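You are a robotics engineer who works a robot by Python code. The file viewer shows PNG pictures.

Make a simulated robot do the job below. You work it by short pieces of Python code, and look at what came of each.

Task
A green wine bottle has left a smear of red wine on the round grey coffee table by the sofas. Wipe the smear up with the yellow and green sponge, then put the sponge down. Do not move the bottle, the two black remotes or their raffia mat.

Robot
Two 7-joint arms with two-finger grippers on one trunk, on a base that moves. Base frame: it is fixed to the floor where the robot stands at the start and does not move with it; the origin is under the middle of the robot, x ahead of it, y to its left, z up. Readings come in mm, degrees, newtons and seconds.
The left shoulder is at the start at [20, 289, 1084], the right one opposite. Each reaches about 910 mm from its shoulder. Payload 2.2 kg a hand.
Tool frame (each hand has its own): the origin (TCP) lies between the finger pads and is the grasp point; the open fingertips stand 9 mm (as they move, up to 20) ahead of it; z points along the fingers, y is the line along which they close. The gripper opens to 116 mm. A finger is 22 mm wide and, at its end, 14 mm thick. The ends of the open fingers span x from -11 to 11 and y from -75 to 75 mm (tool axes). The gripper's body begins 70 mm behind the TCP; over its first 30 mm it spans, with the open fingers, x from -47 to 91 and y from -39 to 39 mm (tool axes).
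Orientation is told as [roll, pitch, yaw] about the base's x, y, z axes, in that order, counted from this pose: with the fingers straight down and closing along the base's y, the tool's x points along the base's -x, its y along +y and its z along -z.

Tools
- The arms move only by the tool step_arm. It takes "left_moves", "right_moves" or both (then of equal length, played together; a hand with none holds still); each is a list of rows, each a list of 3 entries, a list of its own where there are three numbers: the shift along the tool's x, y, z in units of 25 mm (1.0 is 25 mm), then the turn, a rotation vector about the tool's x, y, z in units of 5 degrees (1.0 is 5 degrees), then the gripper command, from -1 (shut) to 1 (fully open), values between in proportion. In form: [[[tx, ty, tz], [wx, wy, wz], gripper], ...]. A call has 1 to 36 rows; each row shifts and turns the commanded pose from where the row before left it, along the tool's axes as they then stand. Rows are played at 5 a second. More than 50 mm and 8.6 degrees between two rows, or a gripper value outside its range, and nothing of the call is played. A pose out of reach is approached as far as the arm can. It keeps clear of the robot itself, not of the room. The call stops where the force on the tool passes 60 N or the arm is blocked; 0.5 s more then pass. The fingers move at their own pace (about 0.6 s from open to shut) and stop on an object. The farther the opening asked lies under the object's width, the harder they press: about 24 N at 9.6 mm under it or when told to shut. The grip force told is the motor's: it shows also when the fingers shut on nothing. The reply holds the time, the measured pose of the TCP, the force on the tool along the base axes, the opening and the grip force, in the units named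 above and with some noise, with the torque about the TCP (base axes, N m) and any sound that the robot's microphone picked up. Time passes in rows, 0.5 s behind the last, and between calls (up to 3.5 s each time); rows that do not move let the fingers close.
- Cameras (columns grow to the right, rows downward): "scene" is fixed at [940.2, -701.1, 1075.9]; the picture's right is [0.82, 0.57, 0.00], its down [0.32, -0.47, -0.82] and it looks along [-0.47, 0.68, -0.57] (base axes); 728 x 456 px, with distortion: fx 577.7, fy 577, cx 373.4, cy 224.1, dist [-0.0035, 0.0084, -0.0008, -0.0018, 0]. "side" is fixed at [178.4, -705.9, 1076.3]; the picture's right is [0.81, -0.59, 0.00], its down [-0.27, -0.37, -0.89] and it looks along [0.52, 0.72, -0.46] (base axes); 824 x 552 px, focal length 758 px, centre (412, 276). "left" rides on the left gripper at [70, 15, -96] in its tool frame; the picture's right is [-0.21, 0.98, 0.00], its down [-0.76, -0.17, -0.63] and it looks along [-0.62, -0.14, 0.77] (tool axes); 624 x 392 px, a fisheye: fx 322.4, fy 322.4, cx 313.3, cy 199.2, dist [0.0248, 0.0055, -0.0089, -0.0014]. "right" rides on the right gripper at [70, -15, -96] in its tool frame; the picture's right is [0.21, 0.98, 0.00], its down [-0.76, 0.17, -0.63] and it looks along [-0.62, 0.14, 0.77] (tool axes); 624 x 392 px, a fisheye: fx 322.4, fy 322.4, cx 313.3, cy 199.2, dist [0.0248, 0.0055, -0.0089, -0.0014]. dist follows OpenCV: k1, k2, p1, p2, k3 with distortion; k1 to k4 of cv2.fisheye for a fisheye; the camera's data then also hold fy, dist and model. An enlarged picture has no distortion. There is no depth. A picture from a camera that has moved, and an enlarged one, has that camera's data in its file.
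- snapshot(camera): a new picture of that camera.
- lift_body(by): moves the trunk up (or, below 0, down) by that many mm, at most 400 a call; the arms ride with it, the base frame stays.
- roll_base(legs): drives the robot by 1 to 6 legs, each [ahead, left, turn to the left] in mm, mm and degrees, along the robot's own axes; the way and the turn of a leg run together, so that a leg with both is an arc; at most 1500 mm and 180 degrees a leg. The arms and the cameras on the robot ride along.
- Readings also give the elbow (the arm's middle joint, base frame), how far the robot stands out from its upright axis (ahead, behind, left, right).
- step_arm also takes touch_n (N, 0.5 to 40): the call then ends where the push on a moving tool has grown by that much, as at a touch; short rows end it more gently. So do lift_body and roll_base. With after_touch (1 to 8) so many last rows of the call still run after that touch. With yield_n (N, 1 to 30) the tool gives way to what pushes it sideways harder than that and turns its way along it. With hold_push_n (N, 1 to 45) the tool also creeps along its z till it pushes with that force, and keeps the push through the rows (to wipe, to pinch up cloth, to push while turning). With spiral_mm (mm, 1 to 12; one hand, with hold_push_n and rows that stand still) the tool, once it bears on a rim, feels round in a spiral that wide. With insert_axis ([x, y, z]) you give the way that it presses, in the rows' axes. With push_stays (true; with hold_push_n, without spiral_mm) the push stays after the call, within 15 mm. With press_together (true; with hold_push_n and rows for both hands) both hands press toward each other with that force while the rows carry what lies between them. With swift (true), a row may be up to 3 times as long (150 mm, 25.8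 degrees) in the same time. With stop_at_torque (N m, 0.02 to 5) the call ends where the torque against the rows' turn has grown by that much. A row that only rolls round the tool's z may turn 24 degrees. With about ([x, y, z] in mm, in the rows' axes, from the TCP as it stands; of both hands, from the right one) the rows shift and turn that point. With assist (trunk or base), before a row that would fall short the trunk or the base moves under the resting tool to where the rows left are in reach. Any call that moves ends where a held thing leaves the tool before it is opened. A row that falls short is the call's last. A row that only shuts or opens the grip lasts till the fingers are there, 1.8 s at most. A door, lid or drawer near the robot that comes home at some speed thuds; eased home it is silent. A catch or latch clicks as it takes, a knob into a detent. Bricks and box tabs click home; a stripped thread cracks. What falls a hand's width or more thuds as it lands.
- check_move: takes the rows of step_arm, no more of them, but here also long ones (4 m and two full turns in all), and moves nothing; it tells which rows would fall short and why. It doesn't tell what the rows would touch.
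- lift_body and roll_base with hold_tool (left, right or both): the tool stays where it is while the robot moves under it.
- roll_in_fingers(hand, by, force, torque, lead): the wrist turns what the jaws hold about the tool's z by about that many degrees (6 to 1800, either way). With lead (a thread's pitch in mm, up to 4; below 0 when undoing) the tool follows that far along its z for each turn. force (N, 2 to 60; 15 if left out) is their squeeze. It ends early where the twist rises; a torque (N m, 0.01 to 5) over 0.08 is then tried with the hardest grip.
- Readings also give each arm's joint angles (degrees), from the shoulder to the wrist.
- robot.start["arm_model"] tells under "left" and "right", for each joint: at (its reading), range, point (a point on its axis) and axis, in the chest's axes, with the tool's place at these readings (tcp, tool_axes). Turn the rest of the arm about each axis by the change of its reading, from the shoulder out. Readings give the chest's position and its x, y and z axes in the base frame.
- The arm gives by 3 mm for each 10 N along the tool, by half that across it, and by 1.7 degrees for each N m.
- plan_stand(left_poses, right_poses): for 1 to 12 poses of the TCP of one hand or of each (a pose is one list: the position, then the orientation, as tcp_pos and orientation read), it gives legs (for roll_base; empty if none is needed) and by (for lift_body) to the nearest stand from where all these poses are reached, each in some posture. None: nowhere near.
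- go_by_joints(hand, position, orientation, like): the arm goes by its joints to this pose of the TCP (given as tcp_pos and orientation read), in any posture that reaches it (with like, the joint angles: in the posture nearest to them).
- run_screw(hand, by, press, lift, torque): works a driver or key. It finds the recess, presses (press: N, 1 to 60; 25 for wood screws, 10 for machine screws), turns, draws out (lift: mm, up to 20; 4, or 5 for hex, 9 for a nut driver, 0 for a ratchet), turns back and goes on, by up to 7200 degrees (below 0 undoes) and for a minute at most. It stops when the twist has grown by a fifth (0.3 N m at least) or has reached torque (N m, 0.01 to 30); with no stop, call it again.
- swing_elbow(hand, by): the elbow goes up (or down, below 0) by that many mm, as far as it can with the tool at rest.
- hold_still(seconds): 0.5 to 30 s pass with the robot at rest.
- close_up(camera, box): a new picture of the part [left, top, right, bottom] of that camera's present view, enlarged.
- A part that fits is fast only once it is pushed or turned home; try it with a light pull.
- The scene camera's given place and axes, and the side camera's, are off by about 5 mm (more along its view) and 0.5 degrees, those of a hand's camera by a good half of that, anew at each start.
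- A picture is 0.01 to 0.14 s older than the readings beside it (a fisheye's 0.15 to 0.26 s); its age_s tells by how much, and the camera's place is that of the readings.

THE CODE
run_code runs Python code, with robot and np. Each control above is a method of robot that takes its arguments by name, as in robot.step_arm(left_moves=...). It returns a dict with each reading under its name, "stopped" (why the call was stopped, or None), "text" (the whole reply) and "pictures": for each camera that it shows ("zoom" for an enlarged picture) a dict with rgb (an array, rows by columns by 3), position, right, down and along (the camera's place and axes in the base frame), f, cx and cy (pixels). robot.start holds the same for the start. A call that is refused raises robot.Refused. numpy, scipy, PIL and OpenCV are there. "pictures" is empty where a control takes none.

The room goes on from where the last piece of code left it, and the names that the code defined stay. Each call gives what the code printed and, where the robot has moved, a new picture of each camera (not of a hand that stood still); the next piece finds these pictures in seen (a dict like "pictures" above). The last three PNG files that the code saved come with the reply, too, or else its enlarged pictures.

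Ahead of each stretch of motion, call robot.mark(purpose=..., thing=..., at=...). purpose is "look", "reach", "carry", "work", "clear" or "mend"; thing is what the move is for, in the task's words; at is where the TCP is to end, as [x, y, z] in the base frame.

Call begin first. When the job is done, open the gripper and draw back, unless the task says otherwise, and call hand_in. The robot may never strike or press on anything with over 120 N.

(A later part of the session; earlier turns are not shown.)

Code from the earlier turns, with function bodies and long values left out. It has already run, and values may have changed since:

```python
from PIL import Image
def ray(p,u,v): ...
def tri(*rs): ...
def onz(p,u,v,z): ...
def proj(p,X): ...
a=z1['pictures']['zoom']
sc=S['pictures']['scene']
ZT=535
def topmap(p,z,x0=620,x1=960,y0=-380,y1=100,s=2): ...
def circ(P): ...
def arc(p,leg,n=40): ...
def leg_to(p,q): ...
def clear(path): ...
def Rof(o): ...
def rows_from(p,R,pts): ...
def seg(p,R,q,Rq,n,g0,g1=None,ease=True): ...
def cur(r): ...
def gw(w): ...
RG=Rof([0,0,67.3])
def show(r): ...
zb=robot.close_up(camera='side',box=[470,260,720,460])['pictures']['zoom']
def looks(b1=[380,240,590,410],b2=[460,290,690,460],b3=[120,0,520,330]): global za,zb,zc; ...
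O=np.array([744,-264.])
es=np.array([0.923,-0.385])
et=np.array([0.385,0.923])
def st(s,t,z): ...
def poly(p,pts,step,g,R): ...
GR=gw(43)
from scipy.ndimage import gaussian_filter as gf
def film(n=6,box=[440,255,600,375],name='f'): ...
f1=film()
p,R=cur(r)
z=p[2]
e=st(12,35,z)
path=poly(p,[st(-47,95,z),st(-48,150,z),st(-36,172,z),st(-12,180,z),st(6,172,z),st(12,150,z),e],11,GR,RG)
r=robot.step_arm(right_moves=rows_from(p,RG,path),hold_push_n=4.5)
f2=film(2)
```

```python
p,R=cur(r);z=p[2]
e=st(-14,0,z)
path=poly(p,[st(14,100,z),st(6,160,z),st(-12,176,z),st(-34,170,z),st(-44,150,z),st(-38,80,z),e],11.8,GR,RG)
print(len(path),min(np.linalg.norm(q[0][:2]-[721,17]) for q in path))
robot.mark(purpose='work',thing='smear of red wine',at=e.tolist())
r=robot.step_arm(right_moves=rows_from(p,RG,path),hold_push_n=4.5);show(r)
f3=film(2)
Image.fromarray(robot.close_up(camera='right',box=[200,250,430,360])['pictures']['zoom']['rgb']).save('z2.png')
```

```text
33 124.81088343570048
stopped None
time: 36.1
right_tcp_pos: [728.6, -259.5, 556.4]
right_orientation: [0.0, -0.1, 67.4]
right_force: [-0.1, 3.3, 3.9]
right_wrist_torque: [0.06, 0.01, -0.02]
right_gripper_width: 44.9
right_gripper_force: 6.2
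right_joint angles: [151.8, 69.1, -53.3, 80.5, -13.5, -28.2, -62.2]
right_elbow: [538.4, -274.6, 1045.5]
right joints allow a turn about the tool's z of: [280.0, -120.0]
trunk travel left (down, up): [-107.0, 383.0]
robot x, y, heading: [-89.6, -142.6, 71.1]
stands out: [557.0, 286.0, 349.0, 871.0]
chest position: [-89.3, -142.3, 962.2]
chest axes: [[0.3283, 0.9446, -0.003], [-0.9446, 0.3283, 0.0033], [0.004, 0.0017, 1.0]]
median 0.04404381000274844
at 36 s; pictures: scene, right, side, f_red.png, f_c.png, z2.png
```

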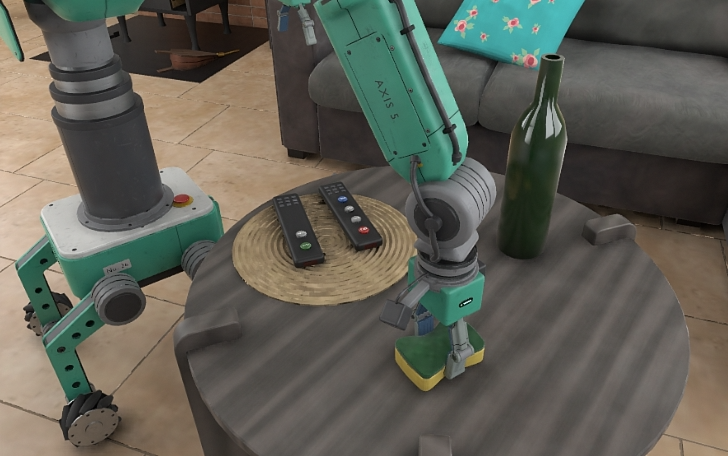

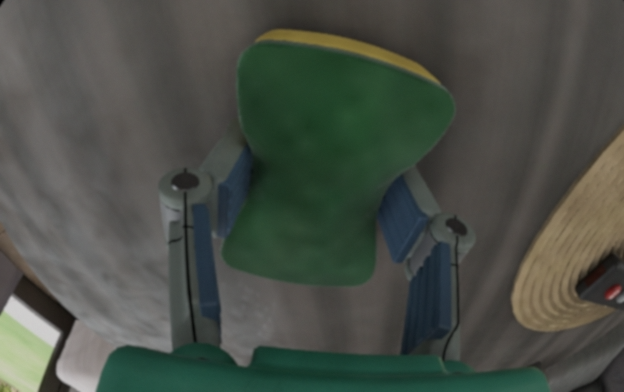

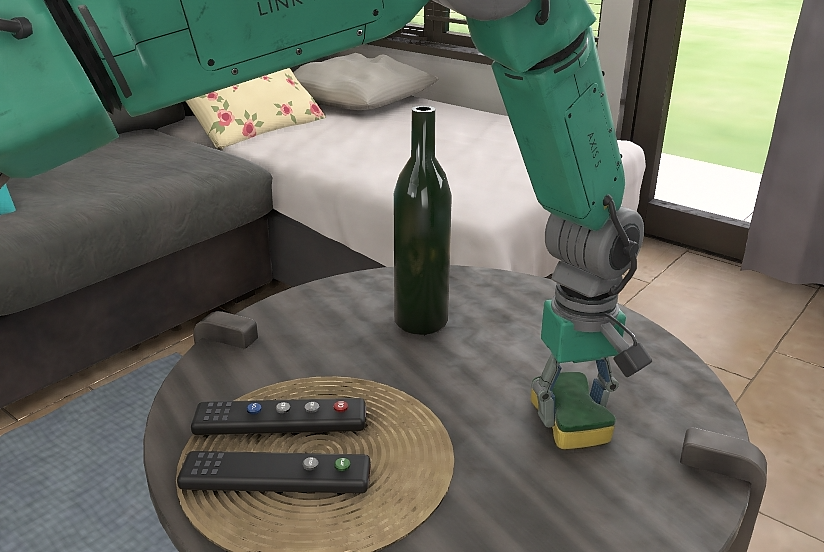

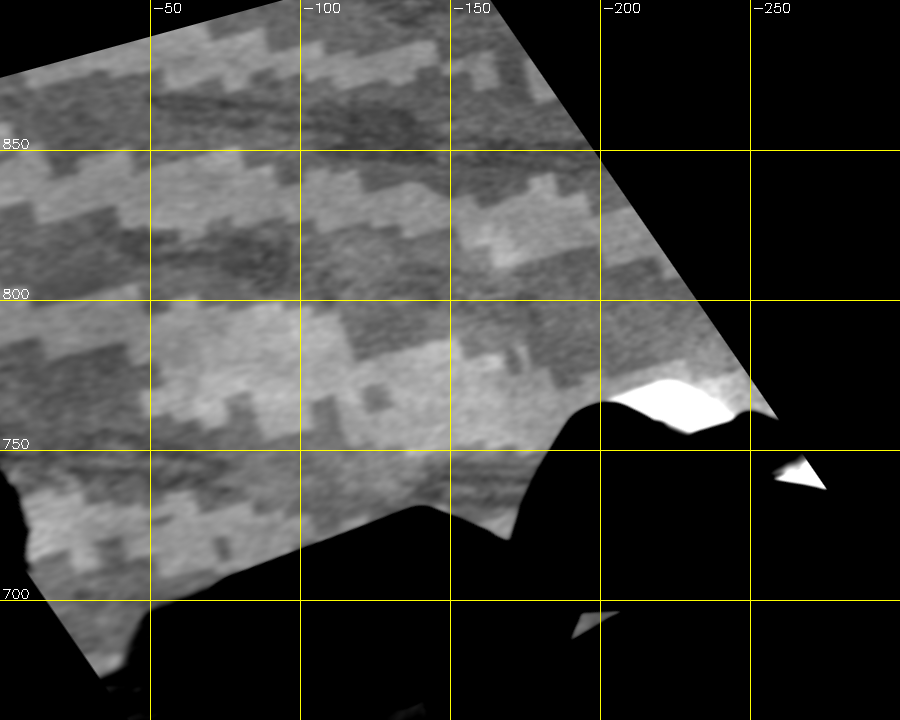

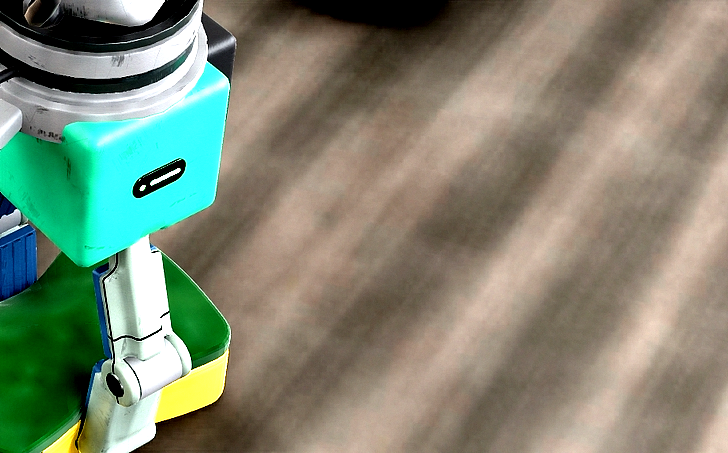

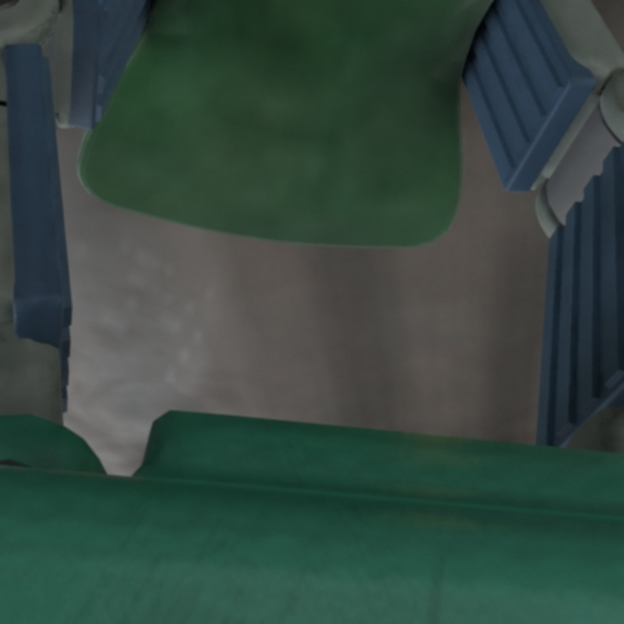

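```python
def samp(z,im,xr,yr):
    X,Y=np.meshgrid(np.linspace(*xr,30),np.linspace(*yr,30));uv=proj(z,np.c_[X.ravel(),Y.ravel(),np.full(X.size,ZT)]).round().astype(int)
    c=im[uv[:,1],uv[:,0]].astype(float).mean(0);return np.log(c[0]/c[1])
pairs=[(((782,790),(-95,-80)),((782,790),(-62,-50))),(((804,814),(-135,-115)),((806,816),(-85,-65))),(((816,822),(-168,-160)),((822,830),(-190,-178))),(((742,750),(-110,-90)),((742,750),(-65,-45)))]
for n,z,im in [('start',a,a['rgb']),('1',f1[2],f1[1]),('2',f2[2],f2[1]),('3',f3[2],f3[1])]:
    print(n,[round(float(samp(z,im,*i)-samp(z,im,*o)),4) for i,o in pairs])
Image.fromarray(robot.close_up(camera='side',box=[440,310,620,430])['pictures']['zoom']['rgb']).save('z1.png')
Image.fromarray(robot.close_up(camera='scene',box=[420,255,620,395])['pictures']['zoom']['rgb']).save('z2.png')
```

```text
start [0.1979, 0.2932, 0.0613, 0.212]
1 [0.0254, 0.0248, 0.0207, 0.0266]
2 [0.0165, 0.0213, 0.0082, -0.6076]
3 [0.011, 0.0109, 0.0087, 0.0091]
at 36 s; pictures: z1.png, z2.png
```

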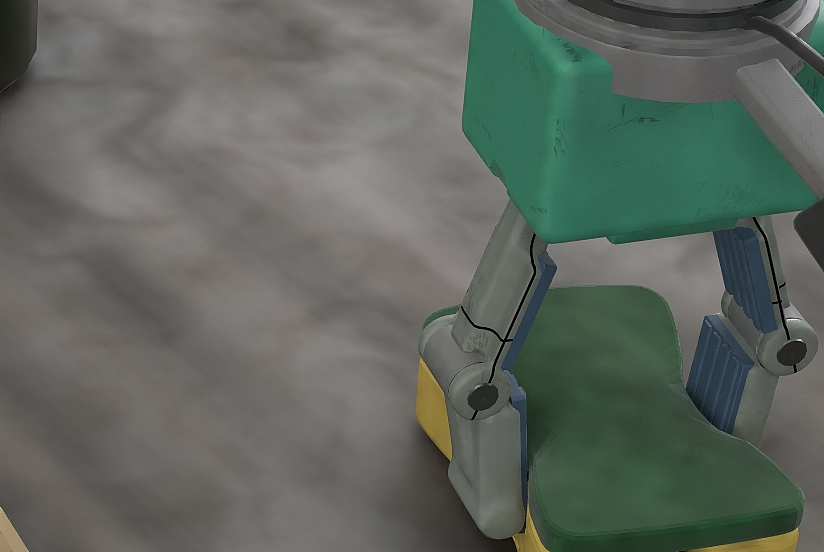

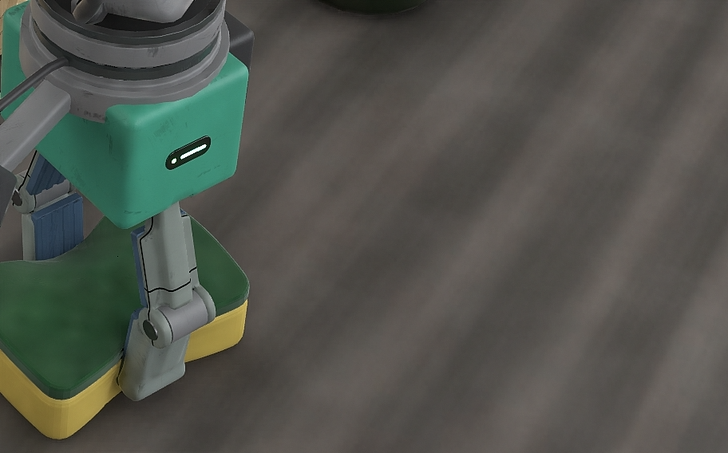

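```python
r=robot.hold_still(seconds=5);print(r['time'],r['right_tcp_pos'],r['right_force'])
f4=film(2)
for n,z,im in [('3',f3[2],f3[1]),('4',f4[2],f4[1])]:
    print(n,[round(float(samp(z,im,*i)-samp(z,im,*o)),4) for i,o in pairs])
Image.fromarray(robot.close_up(camera='right',box=[200,250,430,360])['pictures']['zoom']['rgb']).save('z2.png')
```

```text
41.1 [728.6, -259.5, 556.4] [0.3, 3.9, 4.3]
median 0.04393243410018269
3 [0.011, 0.0109, 0.0087, 0.0091]
4 [0.007, 0.0088, 0.0055, 0.009]
at 41 s; pictures: scene, side, f_red.png, f_c.png, z2.png
```

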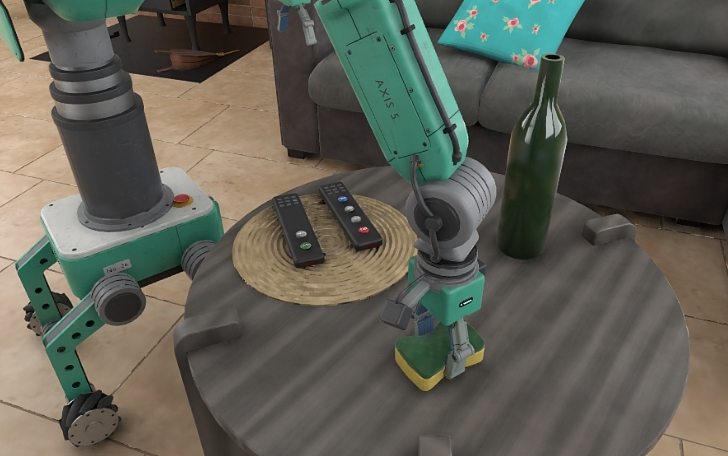

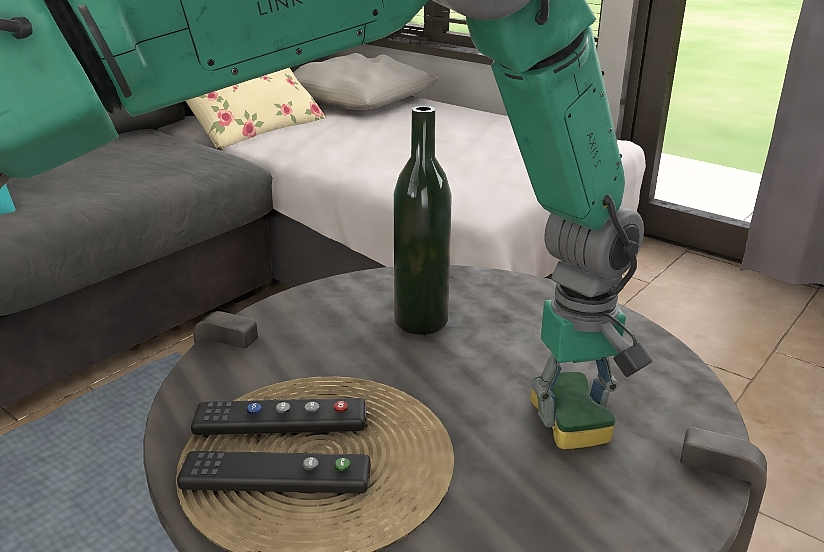

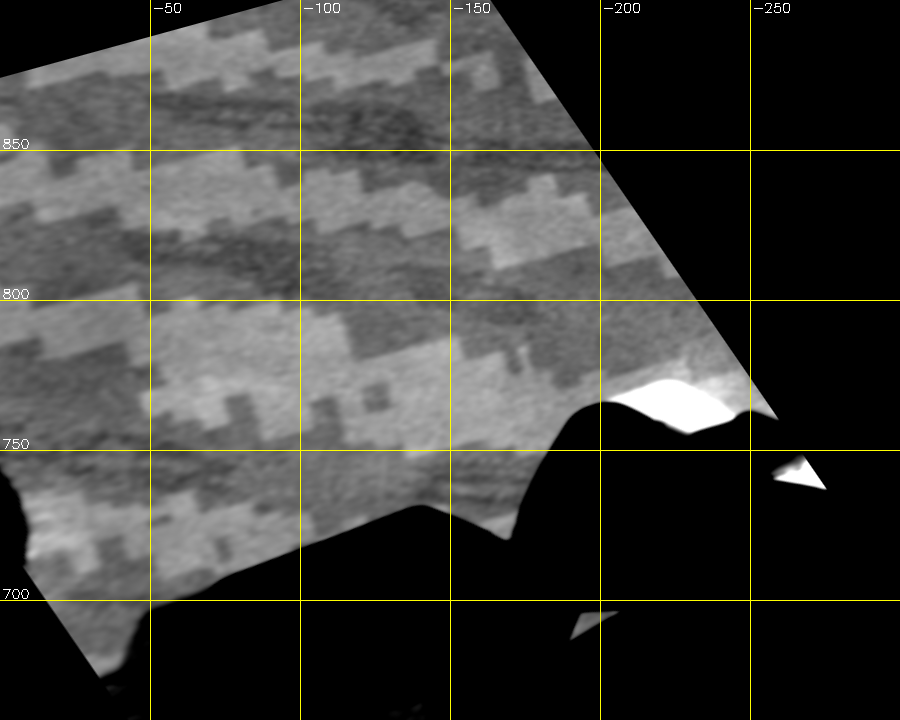

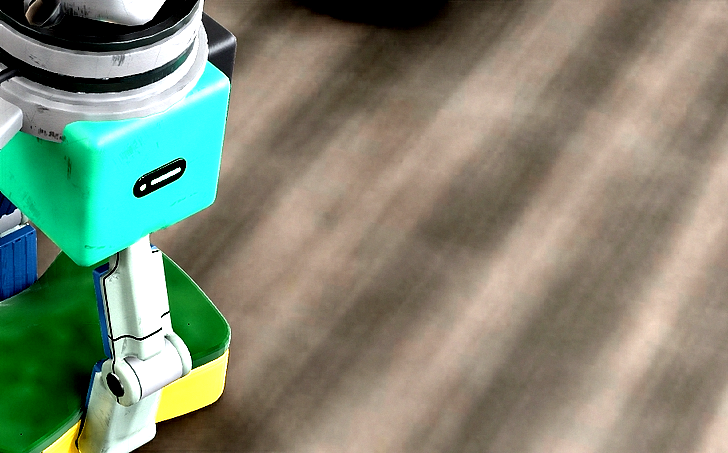

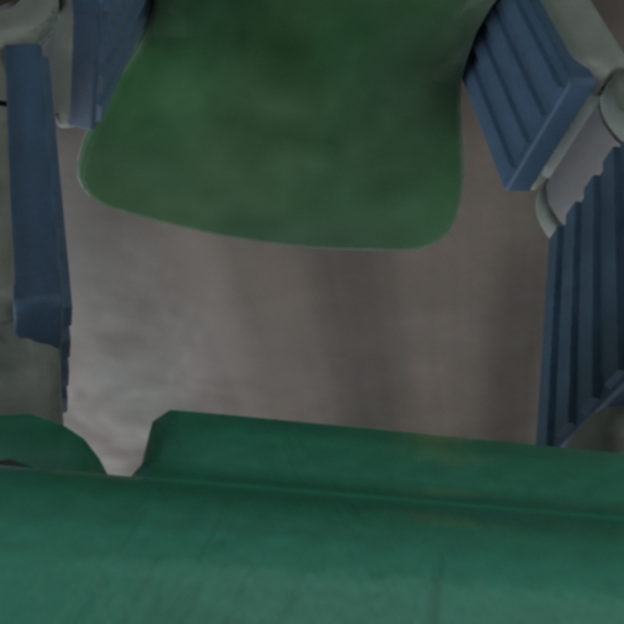

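```python
p,R=cur(r)
p1=p+[0,1,4];p2=p1+[0,0,45];e=p1+[-70,-25,150]
path=[(p1,RG,GR),(p1,RG,gw(88))]+seg(p1,RG,p2,RG,2,gw(88),gw(100),ease=False)+seg(p2,RG,e,RG,4,gw(100),1,ease=False)
robot.mark(purpose='clear',thing='yellow and green sponge',at=e.tolist())
r=robot.step_arm(right_moves=rows_from(p,RG,path));show(r)
n1=robot.snapshot(camera='scene')['pictures']['scene']['rgb']
Image.fromarray(((n1.astype(int)+sc['rgb'])//2).astype(np.uint8)).save('blend.png')
Image.fromarray(robot.close_up(camera='scene',box=[385,270,585,410])['pictures']['zoom']['rgb']).save('z1.png')
Image.fromarray(robot.close_up(camera='side',box=[440,310,660,460])['pictures']['zoom']['rgb']).save('z2.png')
```

```text
stopped None
time: 43.9
right_tcp_pos: [657.6, -283.8, 708.6]
right_orientation: [-0.3, 0.2, 67.5]
right_force: [0.2, 0.5, 0.7]
right_wrist_torque: [0.02, -0.03, 0.0]
right_gripper_width: 114.3
right_gripper_force: 0.1
right_joint angles: [159.6, 42.2, -74.0, 105.6, 18.7, -29.9, -90.9]
right_elbow: [471.8, -217.0, 1192.6]
right joints allow a turn about the tool's z of: [300.0, -100.0]
trunk travel left (down, up): [-107.0, 383.0]
robot x, y, heading: [-89.5, -142.7, 71.1]
stands out: [557.0, 286.0, 349.0, 831.0]
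chest position: [-88.9, -142.4, 961.8]
chest axes: [[0.3284, 0.9445, -0.0031], [-0.9445, 0.3284, 0.0037], [0.0045, 0.0017, 1.0]]
at 44 s; pictures: scene, right, side, blend.png, z1.png, z2.png
```

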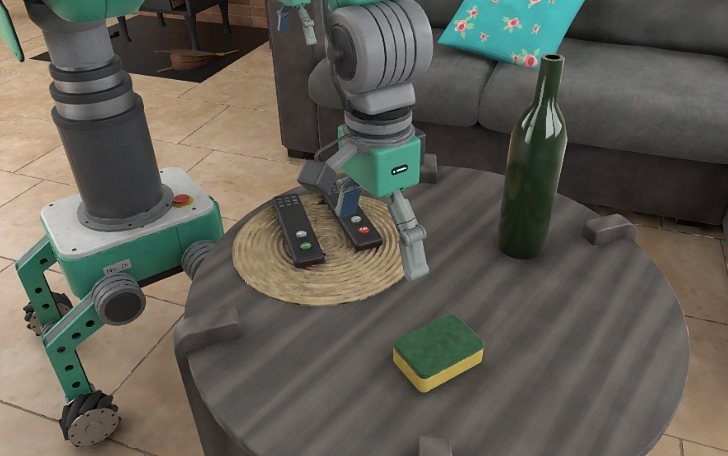

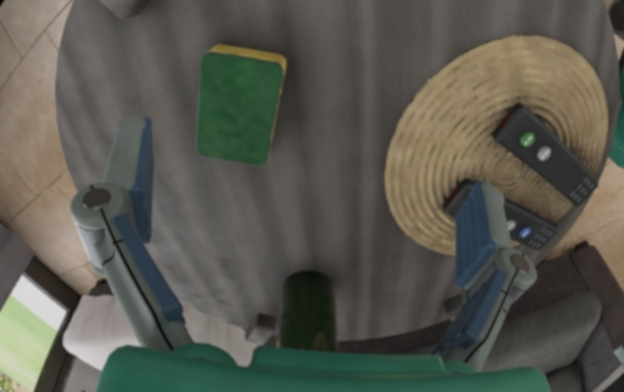

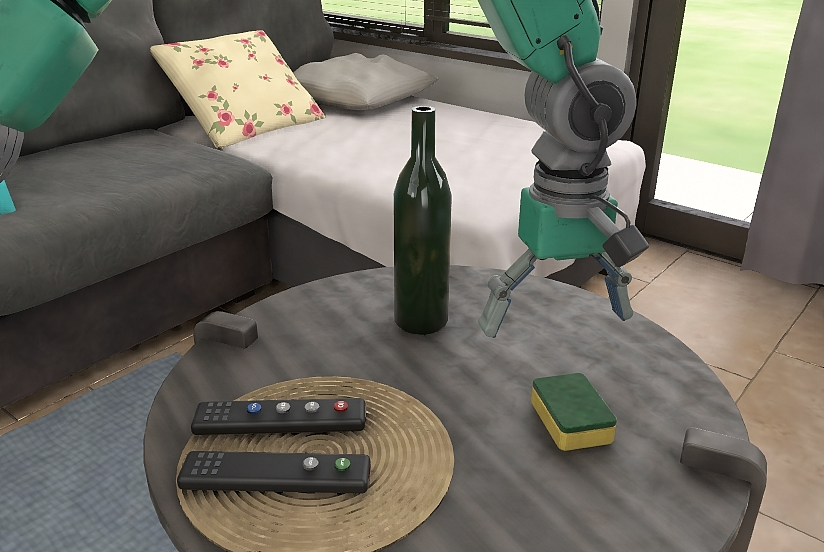

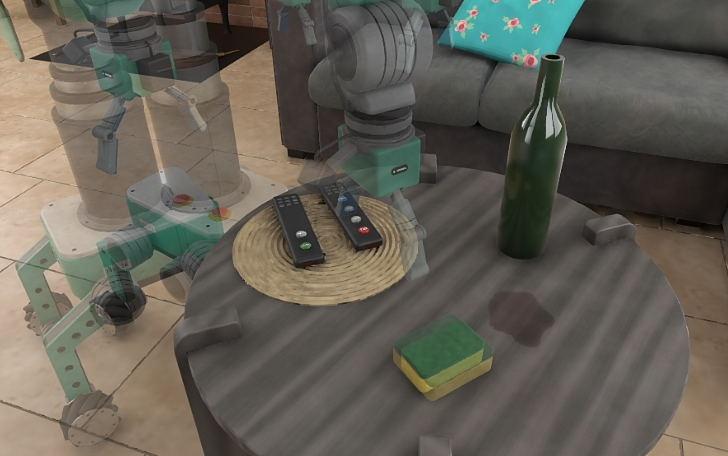

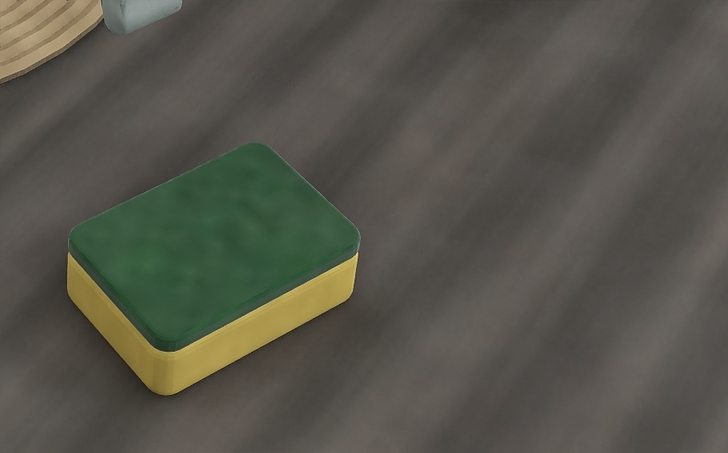

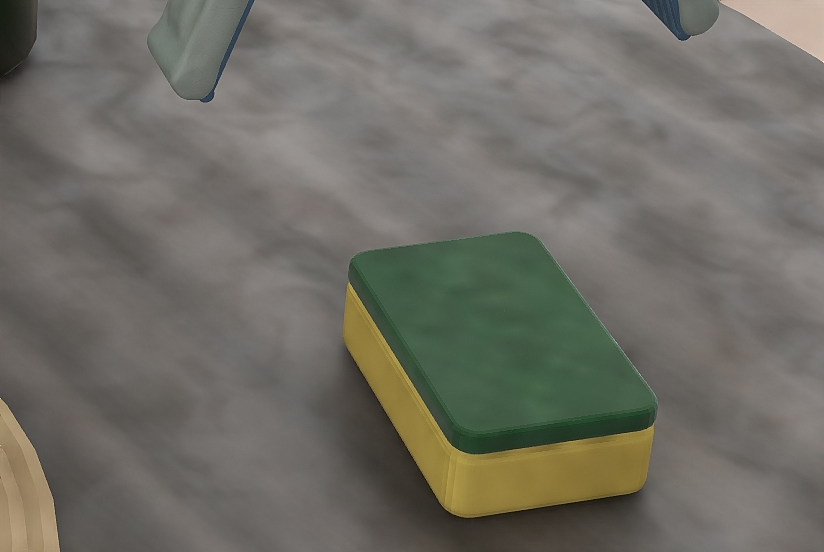

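Request:
hand_in()

```text
Handed in.
```

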